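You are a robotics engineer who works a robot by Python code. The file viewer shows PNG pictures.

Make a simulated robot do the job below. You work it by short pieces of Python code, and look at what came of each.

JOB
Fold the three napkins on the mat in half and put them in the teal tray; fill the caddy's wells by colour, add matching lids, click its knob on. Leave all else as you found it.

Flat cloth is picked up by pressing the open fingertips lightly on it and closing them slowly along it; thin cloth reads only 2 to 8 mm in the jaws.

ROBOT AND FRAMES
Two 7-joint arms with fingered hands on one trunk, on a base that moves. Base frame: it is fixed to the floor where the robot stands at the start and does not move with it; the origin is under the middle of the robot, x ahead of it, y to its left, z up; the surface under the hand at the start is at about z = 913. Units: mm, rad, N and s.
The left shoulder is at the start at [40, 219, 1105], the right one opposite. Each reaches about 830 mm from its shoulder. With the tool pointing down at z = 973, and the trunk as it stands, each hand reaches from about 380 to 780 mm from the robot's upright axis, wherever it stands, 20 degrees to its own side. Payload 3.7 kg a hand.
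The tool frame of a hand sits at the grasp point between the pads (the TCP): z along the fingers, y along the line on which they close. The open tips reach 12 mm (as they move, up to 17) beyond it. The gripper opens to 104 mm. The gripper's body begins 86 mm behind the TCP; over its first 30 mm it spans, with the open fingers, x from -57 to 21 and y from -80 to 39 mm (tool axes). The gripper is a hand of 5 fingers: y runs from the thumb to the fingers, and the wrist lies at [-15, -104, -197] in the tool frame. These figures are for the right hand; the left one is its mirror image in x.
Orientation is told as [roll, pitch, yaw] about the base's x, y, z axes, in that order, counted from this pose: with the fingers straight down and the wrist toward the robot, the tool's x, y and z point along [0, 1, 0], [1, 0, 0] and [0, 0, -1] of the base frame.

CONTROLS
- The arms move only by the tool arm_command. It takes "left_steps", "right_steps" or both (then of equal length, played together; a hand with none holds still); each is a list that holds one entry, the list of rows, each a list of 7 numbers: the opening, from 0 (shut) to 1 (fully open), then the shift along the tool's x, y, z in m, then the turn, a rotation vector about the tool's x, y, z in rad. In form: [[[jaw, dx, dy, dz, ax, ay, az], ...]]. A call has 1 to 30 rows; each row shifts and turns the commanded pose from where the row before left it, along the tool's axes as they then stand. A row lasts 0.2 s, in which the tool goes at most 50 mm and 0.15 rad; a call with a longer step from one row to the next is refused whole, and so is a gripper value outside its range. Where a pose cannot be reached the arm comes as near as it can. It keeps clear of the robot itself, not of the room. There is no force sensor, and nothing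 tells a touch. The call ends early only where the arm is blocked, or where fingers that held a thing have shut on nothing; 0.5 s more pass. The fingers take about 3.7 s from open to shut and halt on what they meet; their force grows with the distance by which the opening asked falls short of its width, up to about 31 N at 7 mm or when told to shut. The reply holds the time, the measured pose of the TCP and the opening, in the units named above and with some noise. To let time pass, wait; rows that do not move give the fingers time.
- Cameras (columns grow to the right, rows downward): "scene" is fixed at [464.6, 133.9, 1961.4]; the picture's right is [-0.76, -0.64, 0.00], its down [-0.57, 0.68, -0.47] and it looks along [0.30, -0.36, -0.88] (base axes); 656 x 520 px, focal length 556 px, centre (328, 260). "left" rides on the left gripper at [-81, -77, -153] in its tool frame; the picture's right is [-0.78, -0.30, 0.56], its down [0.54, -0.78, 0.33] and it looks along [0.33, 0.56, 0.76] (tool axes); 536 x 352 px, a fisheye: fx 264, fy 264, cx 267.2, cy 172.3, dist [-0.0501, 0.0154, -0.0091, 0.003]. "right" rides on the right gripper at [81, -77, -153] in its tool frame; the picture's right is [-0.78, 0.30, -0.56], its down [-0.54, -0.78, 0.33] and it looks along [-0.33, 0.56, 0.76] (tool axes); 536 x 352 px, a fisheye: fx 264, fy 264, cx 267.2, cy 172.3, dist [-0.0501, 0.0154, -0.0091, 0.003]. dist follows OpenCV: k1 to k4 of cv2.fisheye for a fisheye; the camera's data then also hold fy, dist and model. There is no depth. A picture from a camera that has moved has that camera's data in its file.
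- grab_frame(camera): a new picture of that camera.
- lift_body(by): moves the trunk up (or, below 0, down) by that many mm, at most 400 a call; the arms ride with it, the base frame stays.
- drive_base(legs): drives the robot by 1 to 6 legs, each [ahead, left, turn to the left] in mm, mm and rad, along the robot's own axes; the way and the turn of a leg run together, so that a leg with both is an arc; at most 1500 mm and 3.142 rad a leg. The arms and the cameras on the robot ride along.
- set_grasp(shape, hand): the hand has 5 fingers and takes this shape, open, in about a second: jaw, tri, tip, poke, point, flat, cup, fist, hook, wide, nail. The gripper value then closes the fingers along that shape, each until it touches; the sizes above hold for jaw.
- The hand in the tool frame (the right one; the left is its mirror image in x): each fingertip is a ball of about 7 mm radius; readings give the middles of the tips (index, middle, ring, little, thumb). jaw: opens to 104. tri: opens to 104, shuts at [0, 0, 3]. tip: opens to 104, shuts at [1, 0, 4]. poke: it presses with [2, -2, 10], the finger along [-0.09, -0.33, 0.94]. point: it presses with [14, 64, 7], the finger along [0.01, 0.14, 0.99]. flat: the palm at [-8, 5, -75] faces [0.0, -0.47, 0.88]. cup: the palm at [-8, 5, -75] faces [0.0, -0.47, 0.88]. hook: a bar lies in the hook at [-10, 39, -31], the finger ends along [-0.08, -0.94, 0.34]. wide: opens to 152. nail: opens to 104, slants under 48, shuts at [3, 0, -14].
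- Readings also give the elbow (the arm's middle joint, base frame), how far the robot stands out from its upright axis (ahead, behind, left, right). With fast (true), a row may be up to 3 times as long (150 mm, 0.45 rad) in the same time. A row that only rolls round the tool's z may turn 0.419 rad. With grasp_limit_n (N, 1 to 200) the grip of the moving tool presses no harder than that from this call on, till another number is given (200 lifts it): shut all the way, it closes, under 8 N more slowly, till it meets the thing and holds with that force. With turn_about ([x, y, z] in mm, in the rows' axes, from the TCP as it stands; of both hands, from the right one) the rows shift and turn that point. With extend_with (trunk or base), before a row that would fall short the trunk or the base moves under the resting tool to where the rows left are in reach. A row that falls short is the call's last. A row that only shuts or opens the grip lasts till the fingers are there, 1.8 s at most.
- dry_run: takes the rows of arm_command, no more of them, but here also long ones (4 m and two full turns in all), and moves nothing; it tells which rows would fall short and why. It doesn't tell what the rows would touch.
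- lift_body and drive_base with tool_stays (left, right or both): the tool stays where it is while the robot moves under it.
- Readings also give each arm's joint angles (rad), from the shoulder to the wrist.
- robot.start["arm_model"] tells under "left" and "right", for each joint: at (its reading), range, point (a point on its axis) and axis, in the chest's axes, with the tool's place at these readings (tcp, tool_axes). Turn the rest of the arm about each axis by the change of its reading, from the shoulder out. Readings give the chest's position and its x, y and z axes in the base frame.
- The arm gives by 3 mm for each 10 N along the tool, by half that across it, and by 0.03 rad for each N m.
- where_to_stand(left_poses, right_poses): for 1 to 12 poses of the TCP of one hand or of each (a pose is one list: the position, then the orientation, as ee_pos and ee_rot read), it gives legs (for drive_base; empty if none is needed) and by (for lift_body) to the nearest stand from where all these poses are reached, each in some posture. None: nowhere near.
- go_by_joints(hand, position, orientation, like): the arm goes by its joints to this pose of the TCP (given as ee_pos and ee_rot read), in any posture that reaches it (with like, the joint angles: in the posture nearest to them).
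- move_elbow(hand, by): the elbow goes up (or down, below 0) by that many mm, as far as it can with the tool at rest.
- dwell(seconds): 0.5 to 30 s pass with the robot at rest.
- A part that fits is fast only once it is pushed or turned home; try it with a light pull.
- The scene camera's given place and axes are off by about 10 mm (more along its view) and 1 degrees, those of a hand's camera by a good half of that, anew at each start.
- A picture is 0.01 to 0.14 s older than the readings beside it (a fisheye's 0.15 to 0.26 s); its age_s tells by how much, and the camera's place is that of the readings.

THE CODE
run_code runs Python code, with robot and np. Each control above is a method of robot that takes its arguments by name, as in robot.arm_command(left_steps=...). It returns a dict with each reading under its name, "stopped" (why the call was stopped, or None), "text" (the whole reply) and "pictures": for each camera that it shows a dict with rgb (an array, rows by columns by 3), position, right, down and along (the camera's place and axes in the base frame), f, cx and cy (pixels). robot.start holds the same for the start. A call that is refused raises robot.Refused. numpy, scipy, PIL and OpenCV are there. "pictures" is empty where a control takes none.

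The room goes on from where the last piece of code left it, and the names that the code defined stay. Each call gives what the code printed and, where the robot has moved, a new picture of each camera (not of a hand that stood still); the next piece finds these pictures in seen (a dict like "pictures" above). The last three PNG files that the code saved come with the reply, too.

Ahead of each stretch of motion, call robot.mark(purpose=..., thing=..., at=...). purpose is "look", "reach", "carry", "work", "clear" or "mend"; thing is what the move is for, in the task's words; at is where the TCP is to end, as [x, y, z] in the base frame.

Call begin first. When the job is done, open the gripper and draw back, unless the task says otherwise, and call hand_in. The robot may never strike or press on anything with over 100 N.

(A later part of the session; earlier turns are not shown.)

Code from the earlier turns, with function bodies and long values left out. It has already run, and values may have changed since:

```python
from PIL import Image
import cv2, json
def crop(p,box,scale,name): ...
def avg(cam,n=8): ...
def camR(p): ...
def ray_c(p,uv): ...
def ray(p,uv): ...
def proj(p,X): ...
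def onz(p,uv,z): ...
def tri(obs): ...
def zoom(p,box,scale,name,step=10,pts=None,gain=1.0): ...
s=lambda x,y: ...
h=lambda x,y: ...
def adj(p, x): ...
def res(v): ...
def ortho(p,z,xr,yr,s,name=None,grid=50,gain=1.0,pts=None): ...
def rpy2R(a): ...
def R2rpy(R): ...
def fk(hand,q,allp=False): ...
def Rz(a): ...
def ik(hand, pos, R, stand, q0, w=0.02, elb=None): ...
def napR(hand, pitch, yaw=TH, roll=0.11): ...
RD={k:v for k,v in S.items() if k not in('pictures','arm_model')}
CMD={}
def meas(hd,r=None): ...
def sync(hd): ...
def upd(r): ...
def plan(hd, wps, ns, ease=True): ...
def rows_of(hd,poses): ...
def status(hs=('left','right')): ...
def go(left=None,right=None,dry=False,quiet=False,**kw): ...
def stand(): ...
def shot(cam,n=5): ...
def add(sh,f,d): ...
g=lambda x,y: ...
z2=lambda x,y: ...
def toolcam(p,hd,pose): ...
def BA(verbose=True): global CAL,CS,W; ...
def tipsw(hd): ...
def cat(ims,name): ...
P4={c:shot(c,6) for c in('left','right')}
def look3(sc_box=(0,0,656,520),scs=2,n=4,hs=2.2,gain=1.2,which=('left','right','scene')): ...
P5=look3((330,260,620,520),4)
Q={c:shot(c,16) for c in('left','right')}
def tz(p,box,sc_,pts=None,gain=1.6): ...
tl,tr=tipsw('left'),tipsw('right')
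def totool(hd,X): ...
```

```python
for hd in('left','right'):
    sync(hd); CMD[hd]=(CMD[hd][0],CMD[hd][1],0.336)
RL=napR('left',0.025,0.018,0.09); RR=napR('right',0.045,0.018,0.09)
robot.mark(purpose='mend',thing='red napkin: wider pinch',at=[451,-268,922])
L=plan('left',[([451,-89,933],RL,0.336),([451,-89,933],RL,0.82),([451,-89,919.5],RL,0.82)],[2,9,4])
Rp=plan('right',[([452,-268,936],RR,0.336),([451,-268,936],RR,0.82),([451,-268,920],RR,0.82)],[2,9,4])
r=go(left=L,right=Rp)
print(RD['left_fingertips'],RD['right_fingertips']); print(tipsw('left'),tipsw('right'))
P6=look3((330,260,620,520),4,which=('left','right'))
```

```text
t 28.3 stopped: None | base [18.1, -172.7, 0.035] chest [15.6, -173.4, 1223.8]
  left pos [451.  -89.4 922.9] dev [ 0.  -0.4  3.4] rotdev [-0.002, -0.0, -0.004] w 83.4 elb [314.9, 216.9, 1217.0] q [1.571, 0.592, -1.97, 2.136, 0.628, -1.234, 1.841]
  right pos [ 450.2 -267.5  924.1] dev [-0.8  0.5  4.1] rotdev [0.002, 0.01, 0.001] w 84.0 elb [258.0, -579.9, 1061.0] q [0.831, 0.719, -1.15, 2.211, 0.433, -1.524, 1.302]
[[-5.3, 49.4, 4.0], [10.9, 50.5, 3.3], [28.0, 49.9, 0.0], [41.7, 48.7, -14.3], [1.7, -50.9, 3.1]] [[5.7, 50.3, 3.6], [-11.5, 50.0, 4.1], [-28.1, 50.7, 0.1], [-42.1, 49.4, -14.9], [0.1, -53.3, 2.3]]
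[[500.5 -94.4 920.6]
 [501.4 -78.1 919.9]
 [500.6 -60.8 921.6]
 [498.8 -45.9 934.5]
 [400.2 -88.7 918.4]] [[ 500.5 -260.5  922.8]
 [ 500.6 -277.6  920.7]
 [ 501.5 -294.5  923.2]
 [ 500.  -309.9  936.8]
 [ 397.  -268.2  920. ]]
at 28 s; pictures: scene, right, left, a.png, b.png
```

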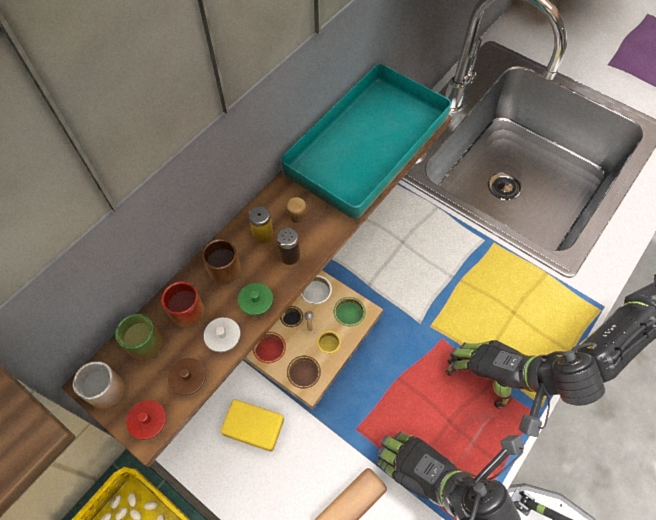

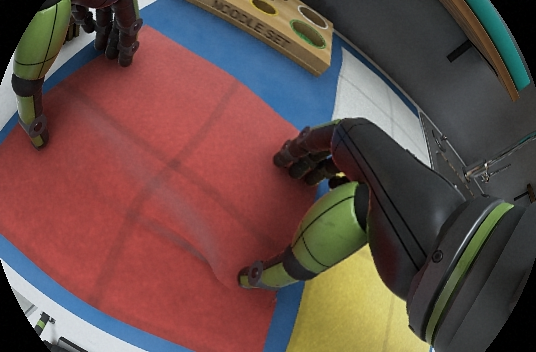

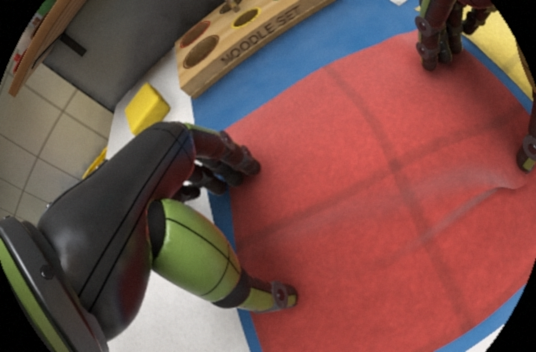

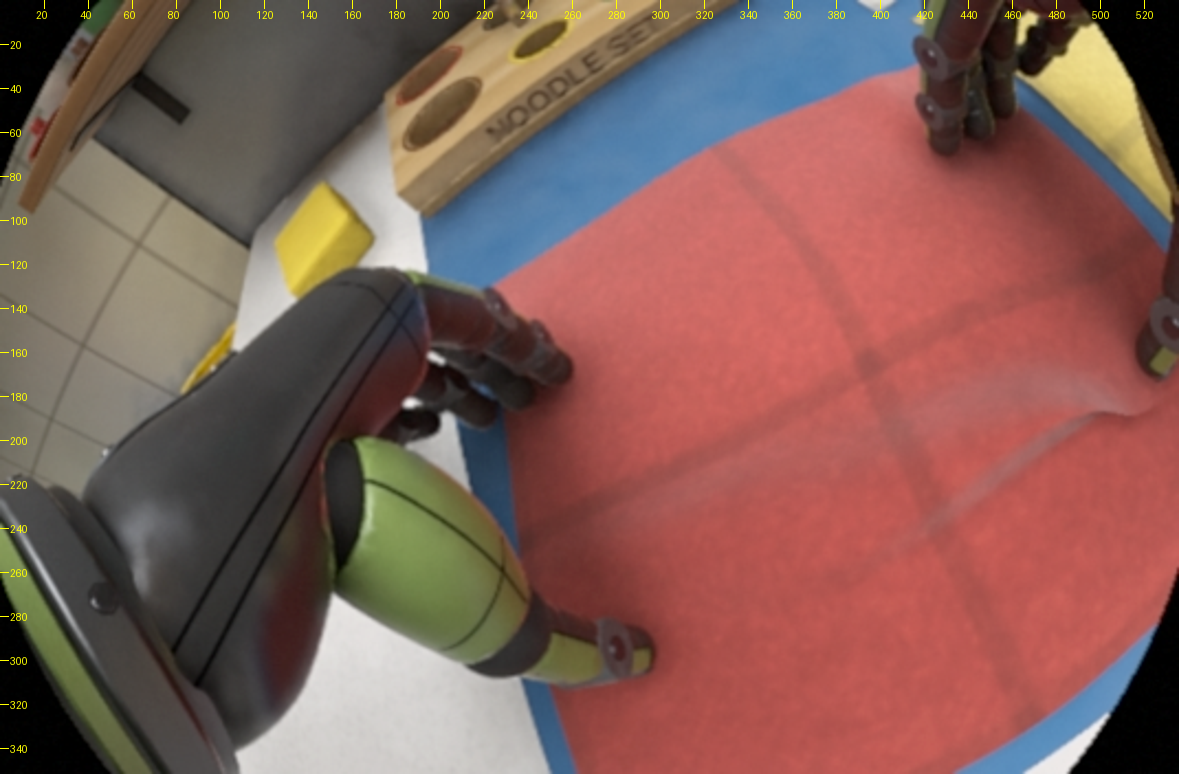

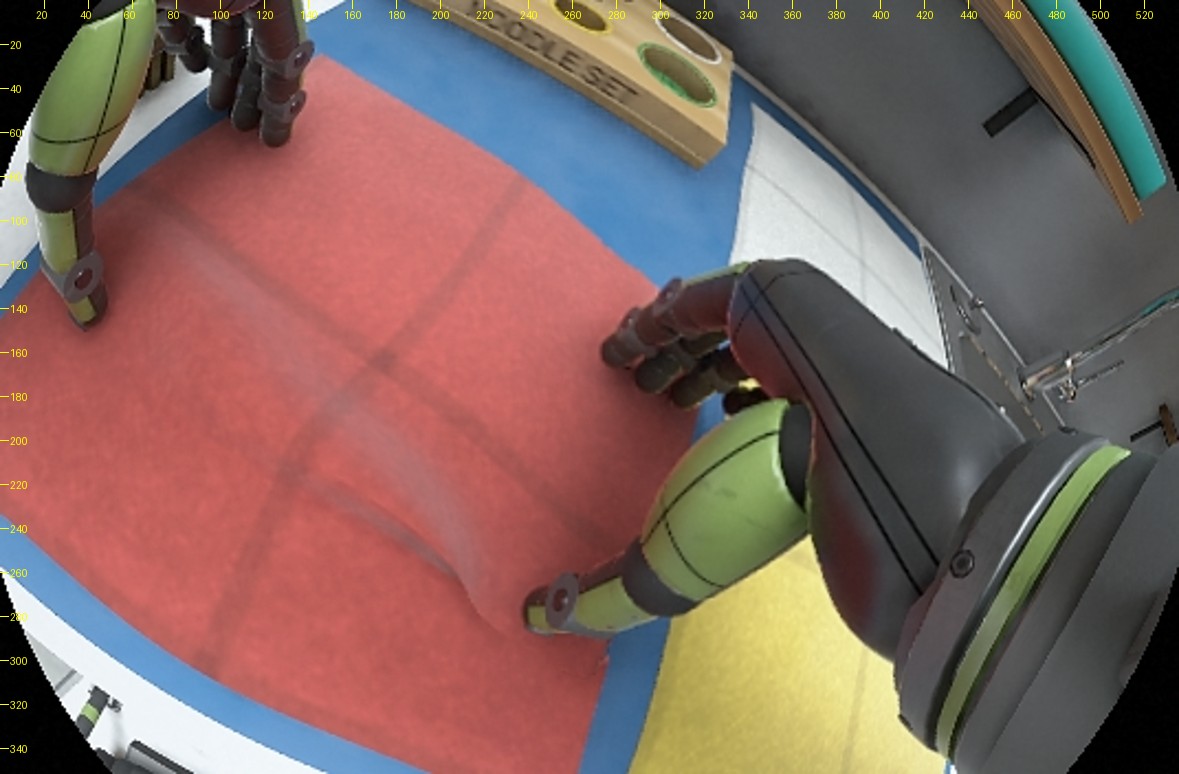

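```python
Q={c:shot(c,10) for c in('left','right','scene')}
pts=list(tipsw('left'))+list(tipsw('right'))+[meas('left')[0],meas('right')[0]]
cat([ortho(Q[c],914.5,(300,620),(-330,-20),2.2,'im',pts=pts) for c in('left','right')],'a.png')
ortho(Q['scene'],914.5,(300,620),(-330,-20),3,'b.png',pts=pts)
zoom(Q['right'],(130,200,320,352),6,'c.png',gain=1.3)
```

```text
at 28 s; pictures: a.png, b.png, c.png
```

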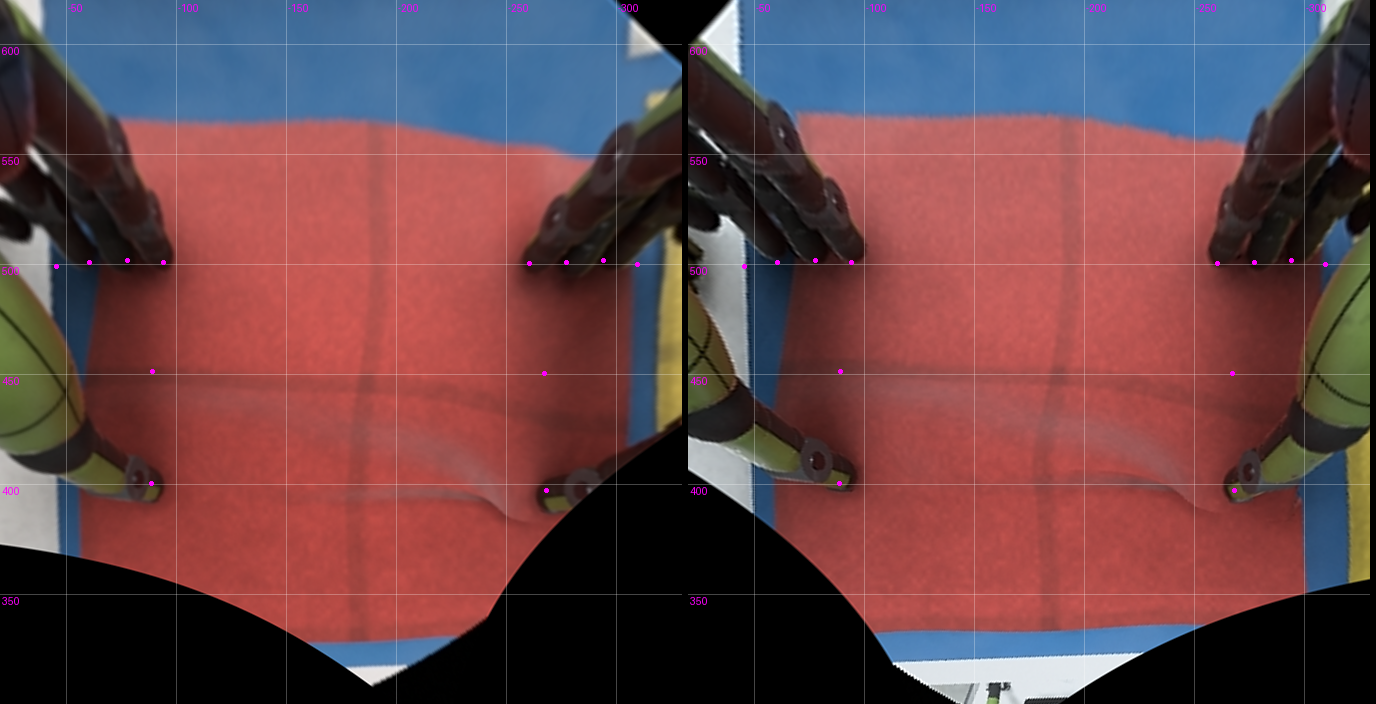

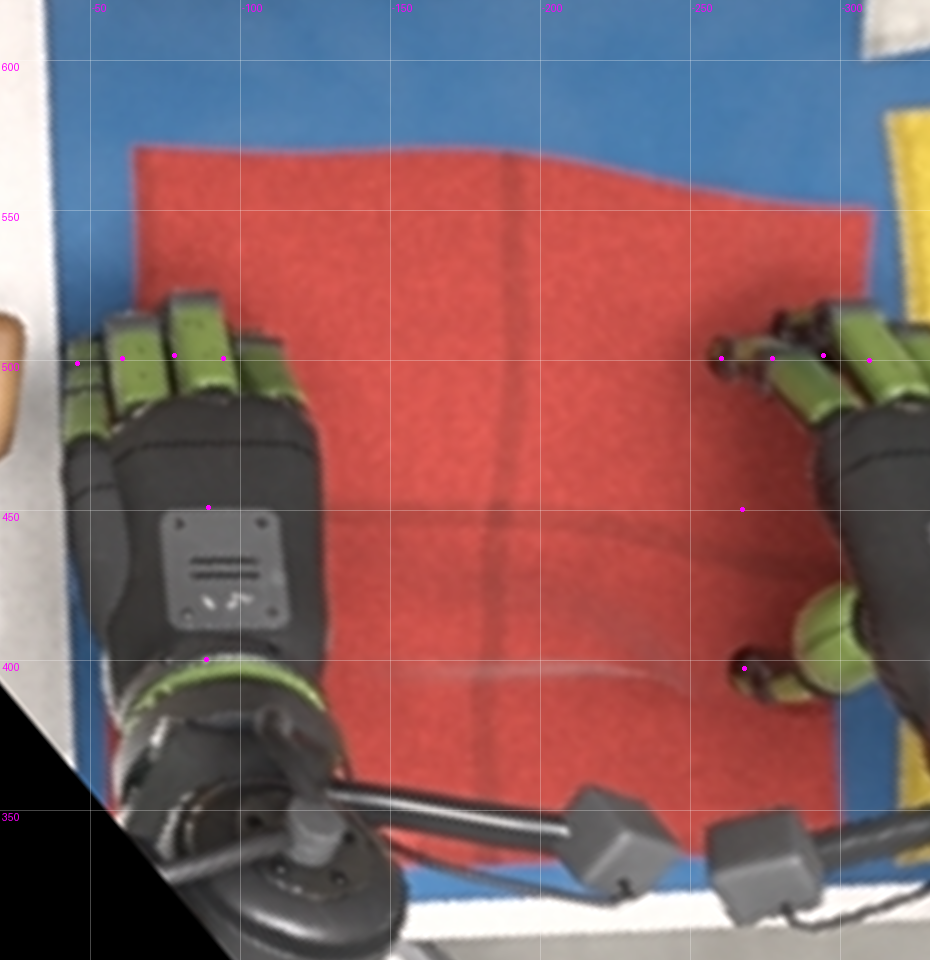

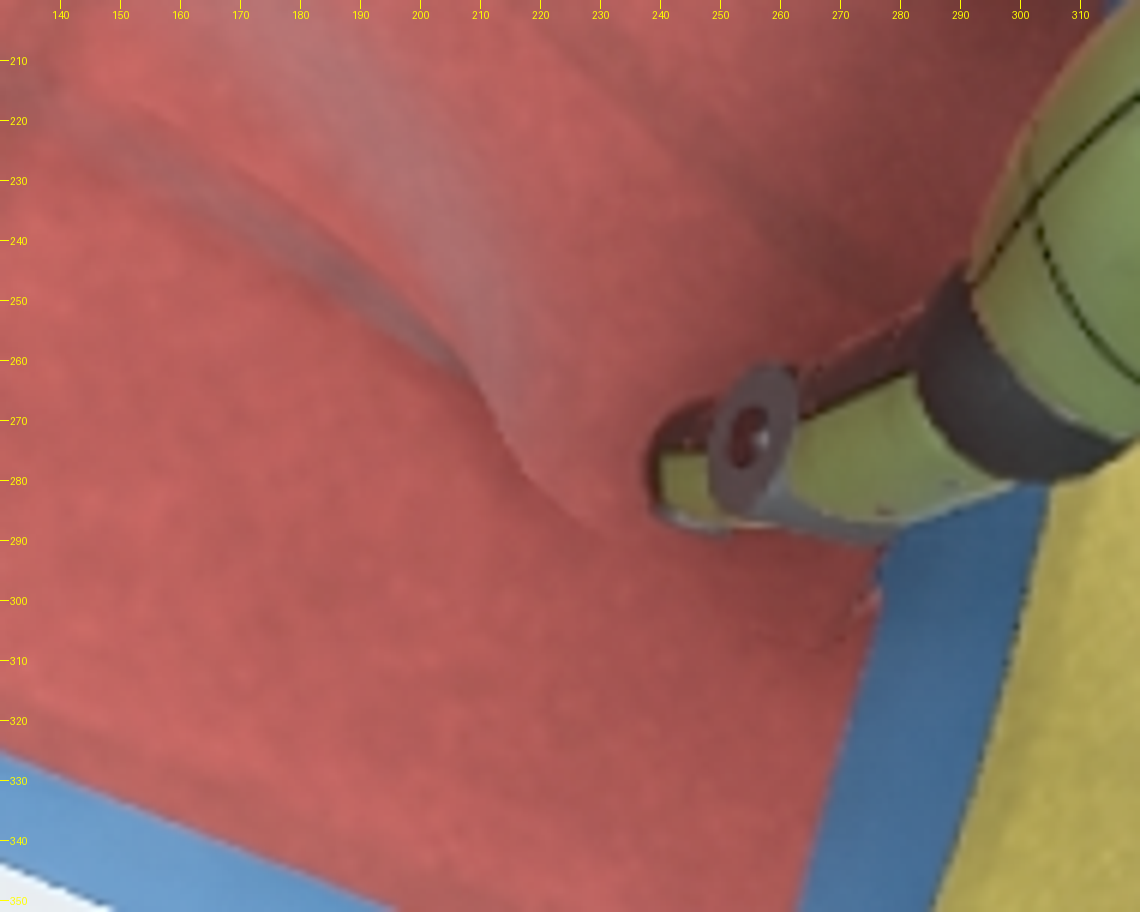

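```python
robot.mark(purpose='mend',thing='red napkin: smooth out the pleat',at=[455,-268,935])
Rb=napR('right',-0.10,0.018,0.09)
ft=np.array([-11,50,4.])
tip=np.array([500.6,-277.6,918.3])
a0=tip-Rb@ft
print(a0)
Rp=plan('right',[(a0,Rb,0.82),(a0+[25,8,0],Rb,0.82),(a0+[23,8,12],Rb,0.82),([455,-268,940],RR,0.82)],[3,6,2,3])
L=plan('left',[([451,-89,936],RL,0.82),(None,None,None)],[3,11])
r=go(left=L,right=Rp)
Q={c:shot(c,6) for c in('left','right','scene')}
pts=list(tipsw('left'))+list(tipsw('right'))+[meas('left')[0],meas('right')[0]]
cat([ortho(Q[c],914.5,(300,620),(-330,-20),2.2,'im',pts=pts) for c in('left','right')],'a.png')
ortho(Q['scene'],914.5,(300,620),(-330,-20),3,'b.png',pts=pts)
```

```text
[ 451.2 -267.9  928.2]
t 31.6 stopped: None | base [18.0, -172.7, 0.035] chest [17.2, -173.7, 1224.1]
  left pos [450.3 -89.4 936.2] dev [-0.7 -0.4  0.2] rotdev [-0.002, -0.003, -0.004] w 86.1 elb [314.1, 218.7, 1224.0] q [1.593, 0.6, -1.951, 2.162, 0.656, -1.257, 1.833]
  right pos [ 453.2 -268.1  938.7] dev [-1.8 -0.1 -1.3] rotdev [0.001, -0.004, 0.001] w 87.7 elb [263.0, -579.9, 1067.9] q [0.864, 0.719, -1.143, 2.229, 0.452, -1.552, 1.304]
at 32 s; pictures: scene, right, left, a.png, b.png
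```

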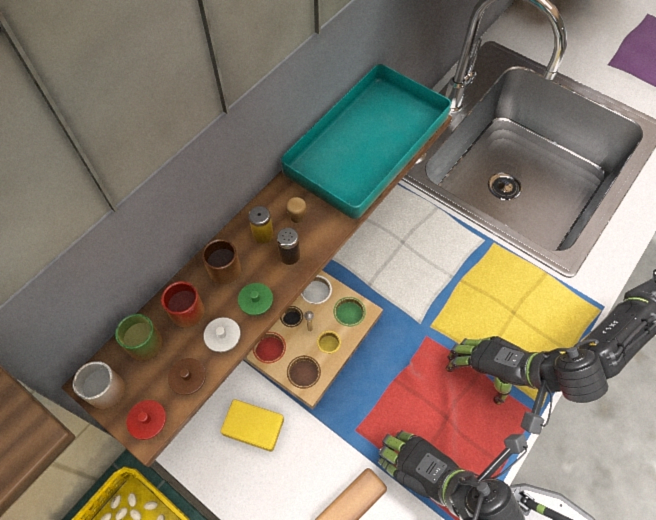

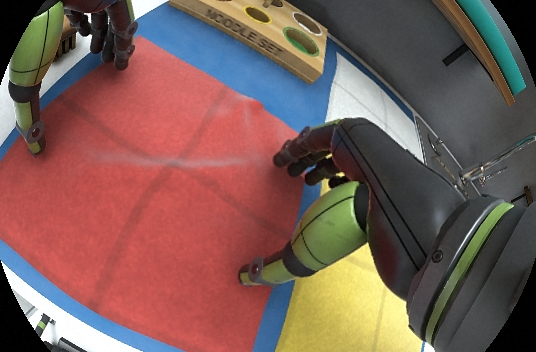

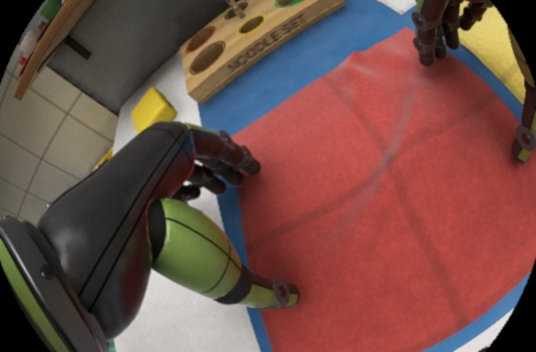

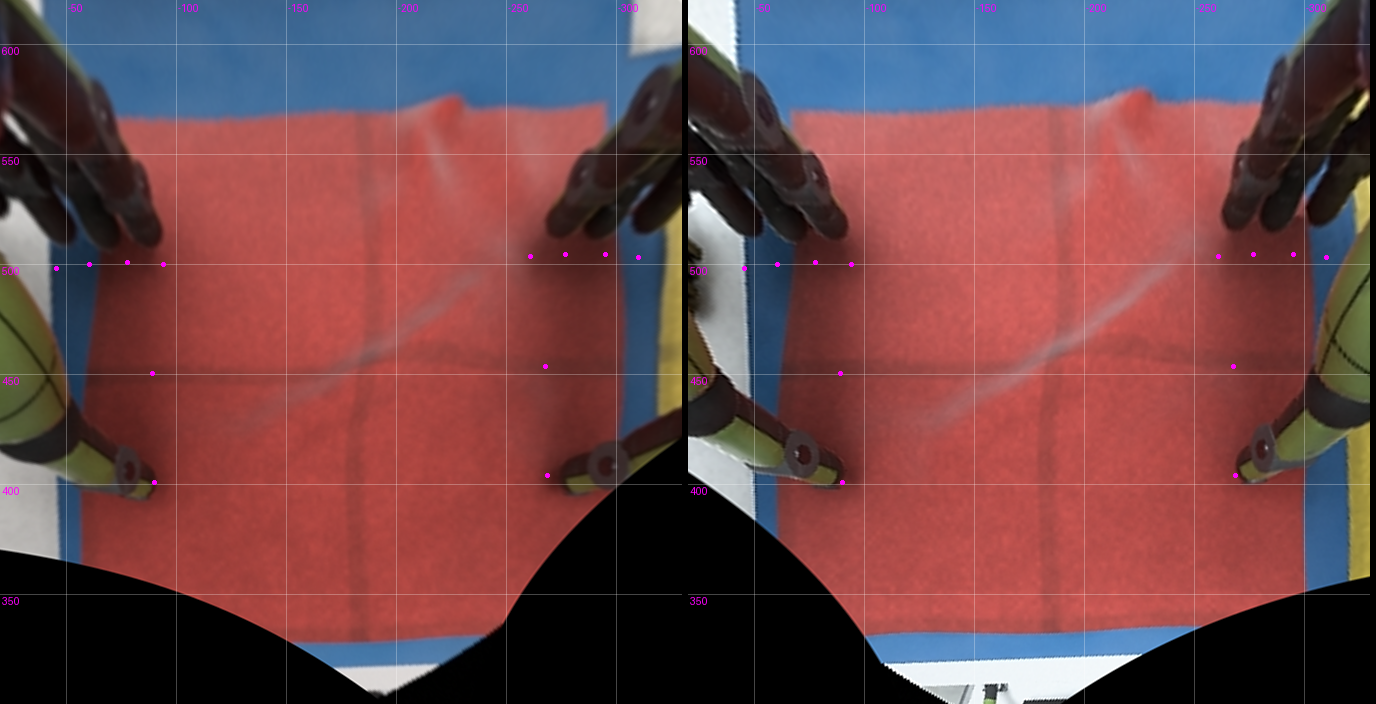

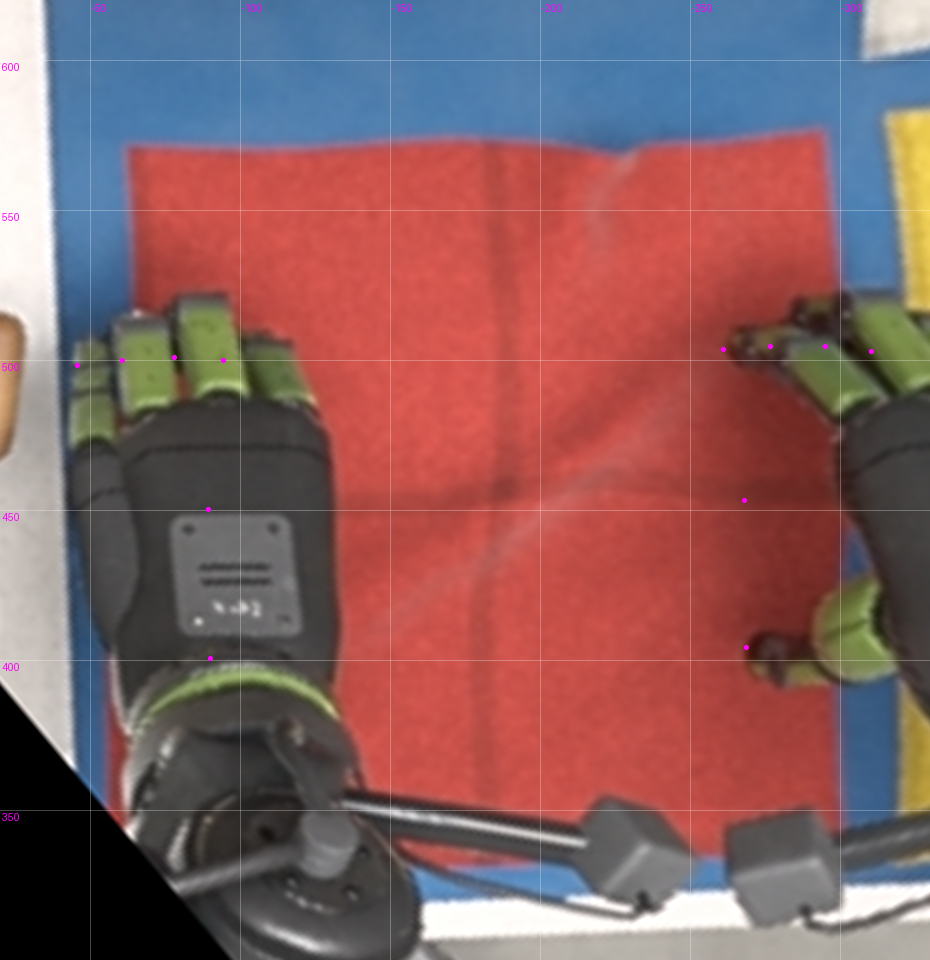

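```python
robot.mark(purpose='work',thing='red napkin: pinch its middle crease',at=[455,-268,923])
RL=napR('left',0.02,0.018,0.10); RR=napR('right',0.045,0.018,0.10)
L=plan('left',[([450,-91,919],RL,0.82)],[4]); Rp=plan('right',[([455,-268,919.5],RR,0.82)],[4])
L+= [L[-1]]*2+[(L[-1][0],RL,0.0)]*2; Rp+=[Rp[-1]]*2+[(Rp[-1][0],RR,0.0)]*2
r=go(left=L,right=Rp)
print(RD['left_fingertips'],RD['right_fingertips'])
P7=look3((330,260,620,520),4)
```

```text
t 36.6 stopped: None | base [18.1, -172.7, 0.035] chest [16.6, -173.3, 1222.9]
  left pos [451.4 -91.4 921.7] dev [ 1.4 -0.4  2.7] rotdev [0.001, -0.008, 0.001] w 8.8 elb [316.0, 214.8, 1216.1] q [1.573, 0.585, -1.976, 2.138, 0.621, -1.237, 1.859]
  right pos [ 456.4 -267.2  923.5] dev [1.4 0.8 4. ] rotdev [0.003, -0.014, 0.003] w 8.2 elb [257.1, -582.1, 1061.0] q [0.829, 0.726, -1.154, 2.206, 0.408, -1.496, 1.306]
[[-5.0, -11.7, -1.9], [11.1, 11.2, 0.1], [28.0, 0.6, 0.8], [41.9, 2.0, -12.3], [4.4, -2.2, -4.5]] [[5.9, 14.6, 4.7], [-10.7, 11.5, 3.3], [-27.0, 6.5, -2.1], [-42.3, 6.8, -12.0], [5.2, 5.1, -4.1]]
at 37 s; pictures: scene, right, left, a.png, b.png, c.png
```

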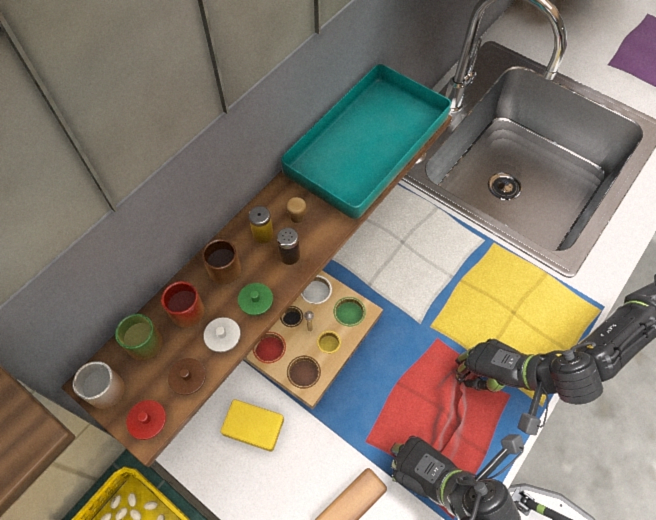

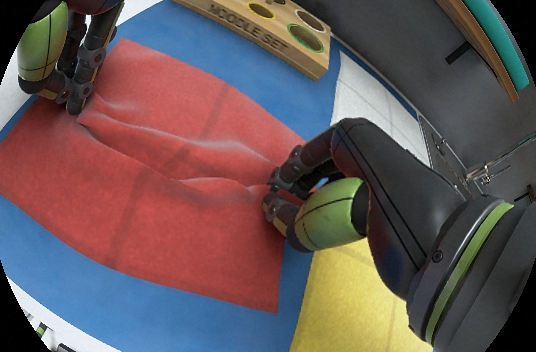

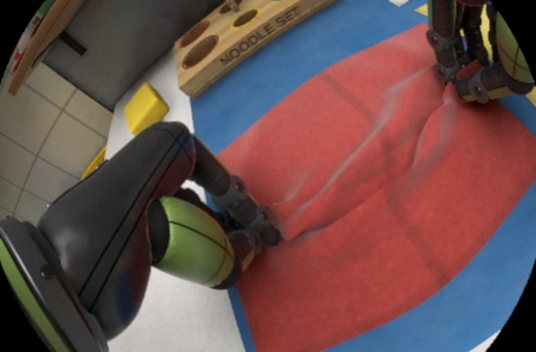

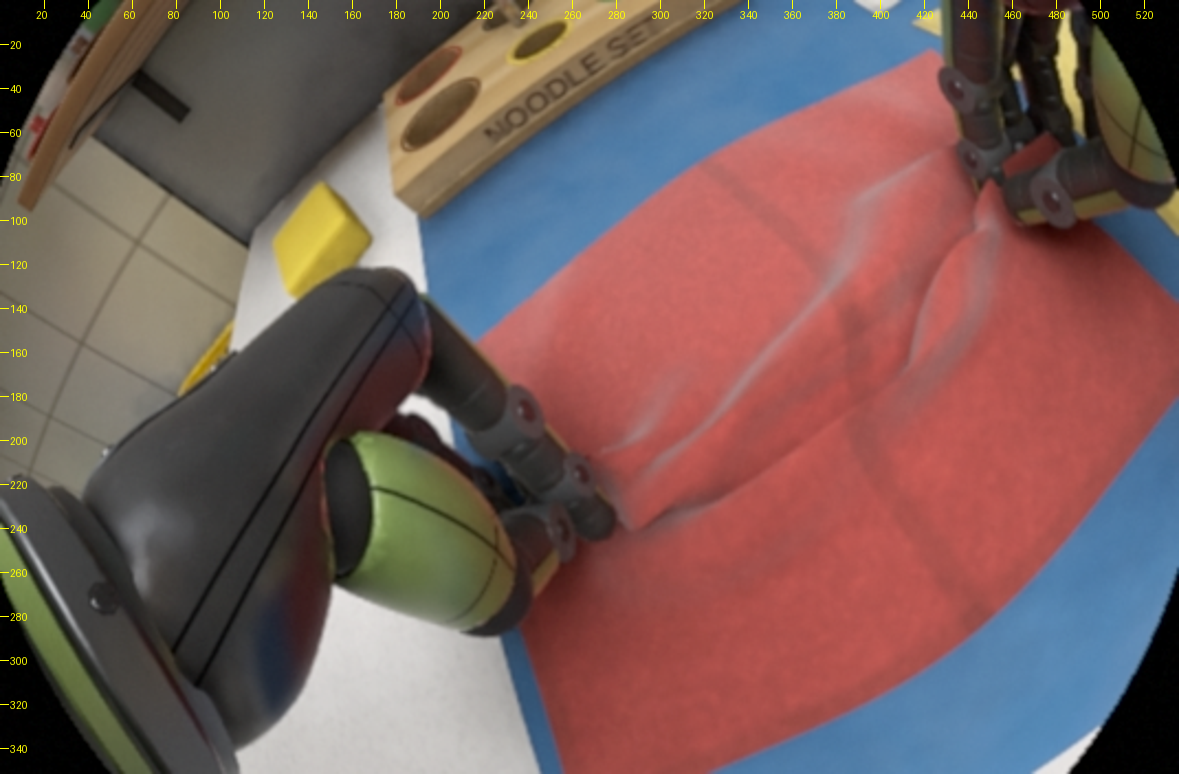

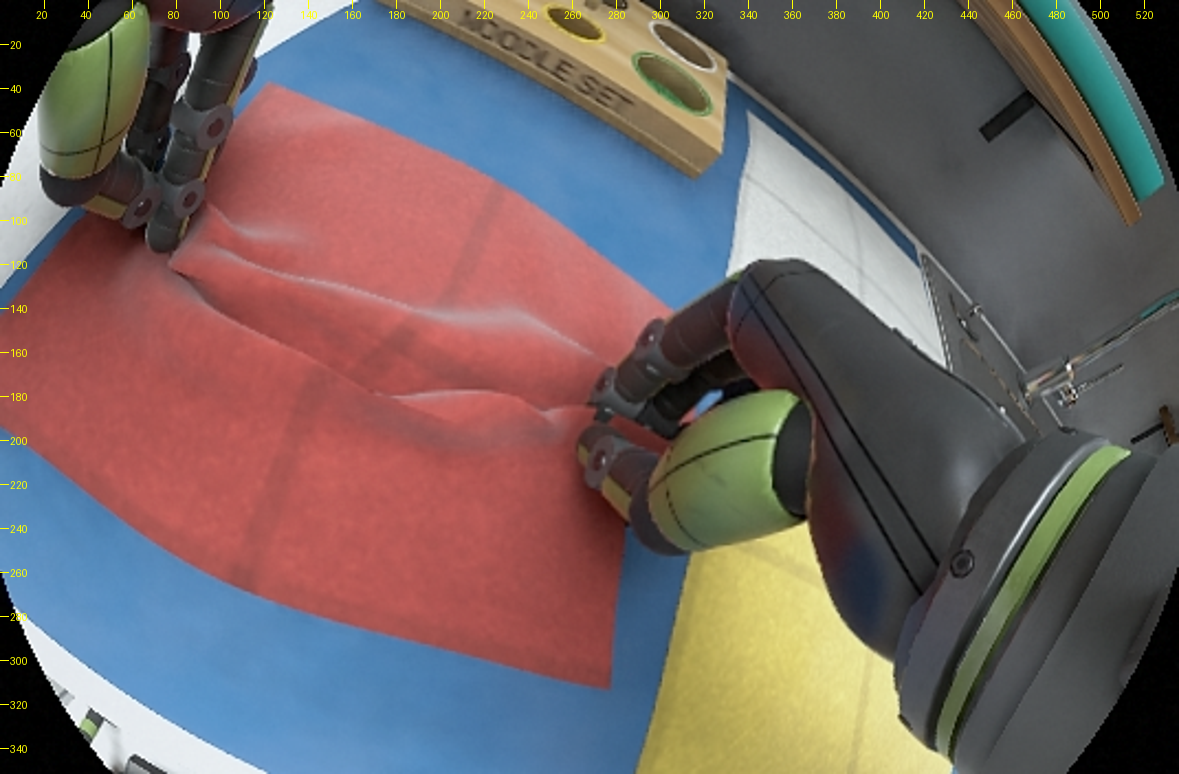

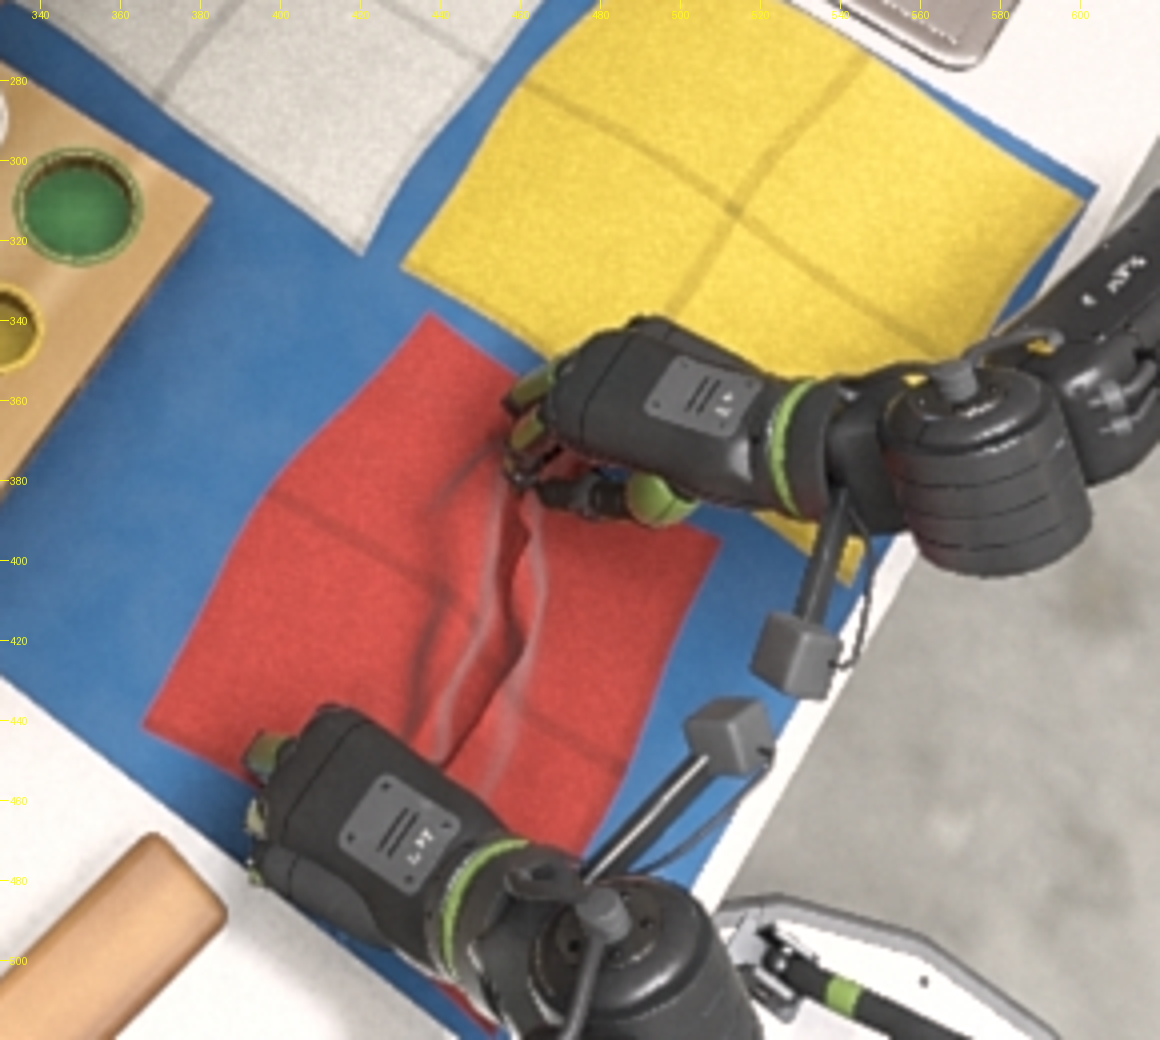

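```python
pts=[meas('left')[0],meas('right')[0]]
o1=ortho(P7['scene'],914.5,(300,620),(-330,-20),2.2,'im',pts=pts);o2=ortho(P7['right'],914.5,(300,620),(-330,-20),2.2,'im',pts=pts)
robot.mark(purpose='work',thing='red napkin: lift by the crease to fold it in half',at=[460,-268,1050])
RL=napR('left',0.15,0.025,0.10); RR=napR('right',0.15,0.025,0.10)
L=plan('left',[([452,-90,945],None,0),([460,-87,1055],RL,0)],[3,7]); Rp=plan('right',[([456,-269,945],None,0),([464,-272,1055],RR,0)],[3,7])
r=go(left=L,right=Rp)
print(RD['left_fingertips'],RD['right_fingertips'])
P8={c:shot(c,4) for c in('left','right','scene')}
cat([o1,o2],'a.png')
cat([tz(P8['left'],(180,20,536,352),2,gain=1.2),tz(P8['right'],(0,20,356,352),2,gain=1.2)],'b.png')
zoom(P8['scene'],(330,260,620,520),4,'c.png')
```

```text
t 39.3 stopped: None | base [18.1, -172.7, 0.035] chest [17.1, -173.6, 1223.2]
  left pos [ 459.2  -86.9 1055.5] dev [-0.8  0.1  0.5] rotdev [-0.001, -0.0, 0.001] w 4.6 elb [296.9, 230.9, 1290.0] q [1.843, 0.649, -1.822, 2.271, 0.86, -1.354, 1.785]
  right pos [ 462.5 -272.4 1054.2] dev [-1.5 -0.4 -0.8] rotdev [0.001, -0.002, 0.001] w 1.4 elb [294.8, -576.0, 1112.0] q [1.068, 0.703, -0.983, 2.328, 0.649, -1.738, 1.269]
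[[-5.0, -11.7, -1.9], [11.8, 10.4, 2.6], [28.0, 0.2, -0.3], [42.3, 1.3, -11.5], [4.7, -1.0, -4.1]] [[8.1, 15.1, 6.6], [-12.2, 5.9, 2.7], [-26.6, 0.1, -2.7], [-41.9, 5.1, -12.1], [7.3, 5.6, -3.0]]
at 42 s; pictures: scene, right, left, t.png, b.png, c.png
```

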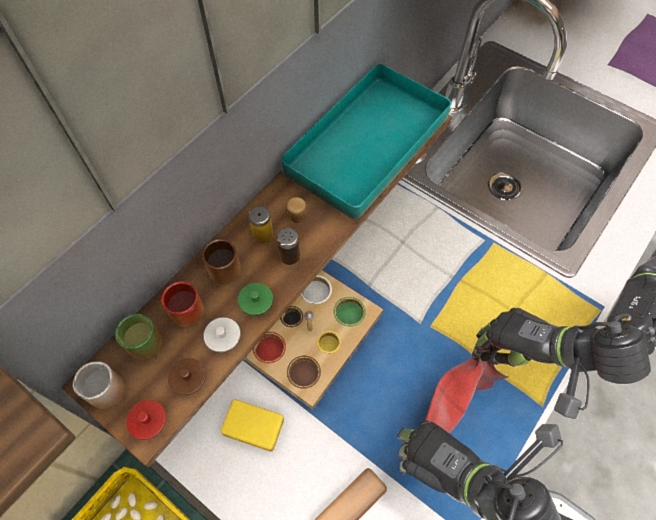

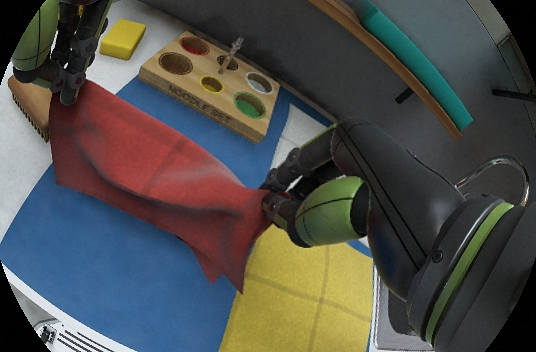

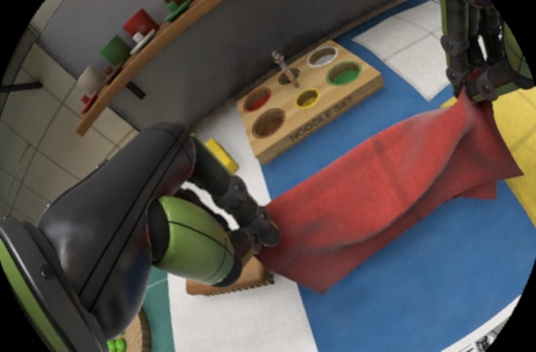

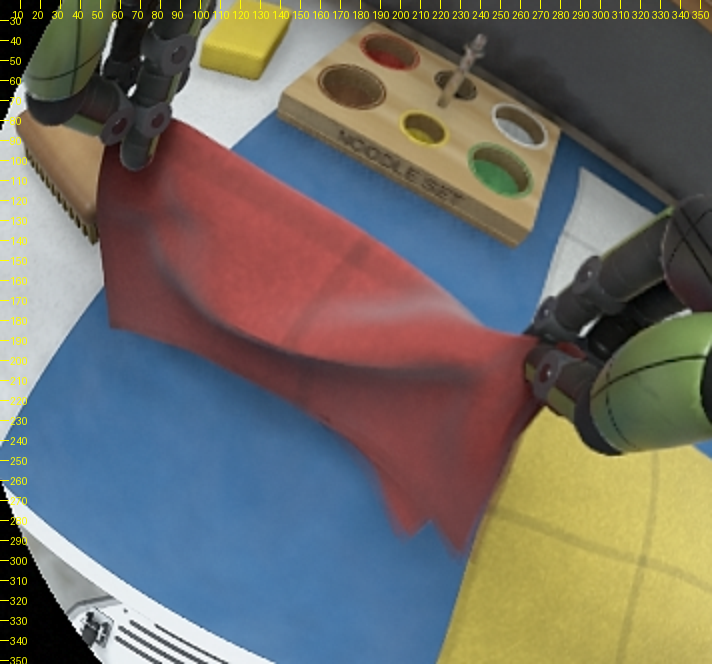

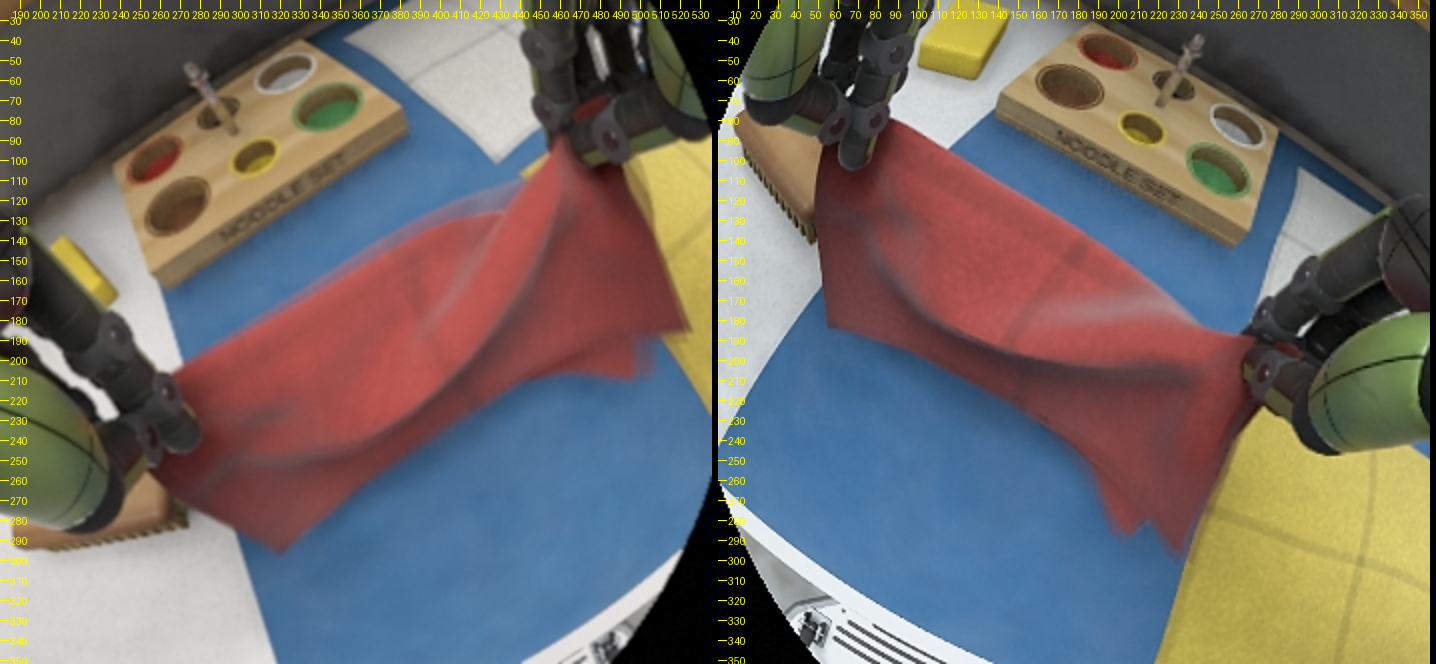

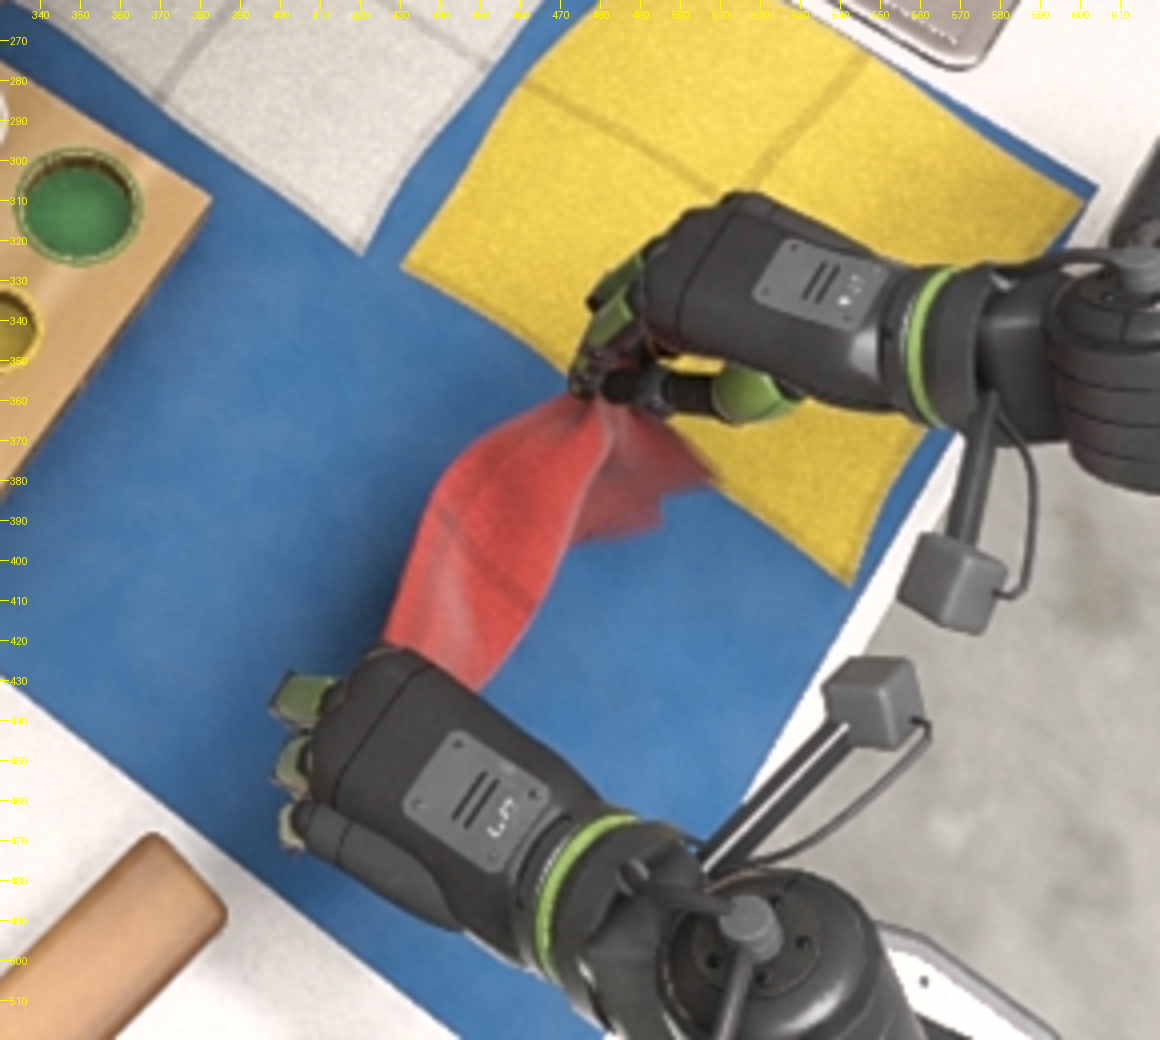

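```python
import time
P8={c:shot(c,2) for c in('left','right','scene')}
zoom(P8['left'],(220,50,536,310),4.4,'a.png',gain=1.4,step=20)
zoom(P8['right'],(20,50,336,310),4.4,'b.png',gain=1.4,step=20)
cat([o1,o2],'c.png')
```

```text
at 43 s; pictures: a.png, b.png, c.png
```

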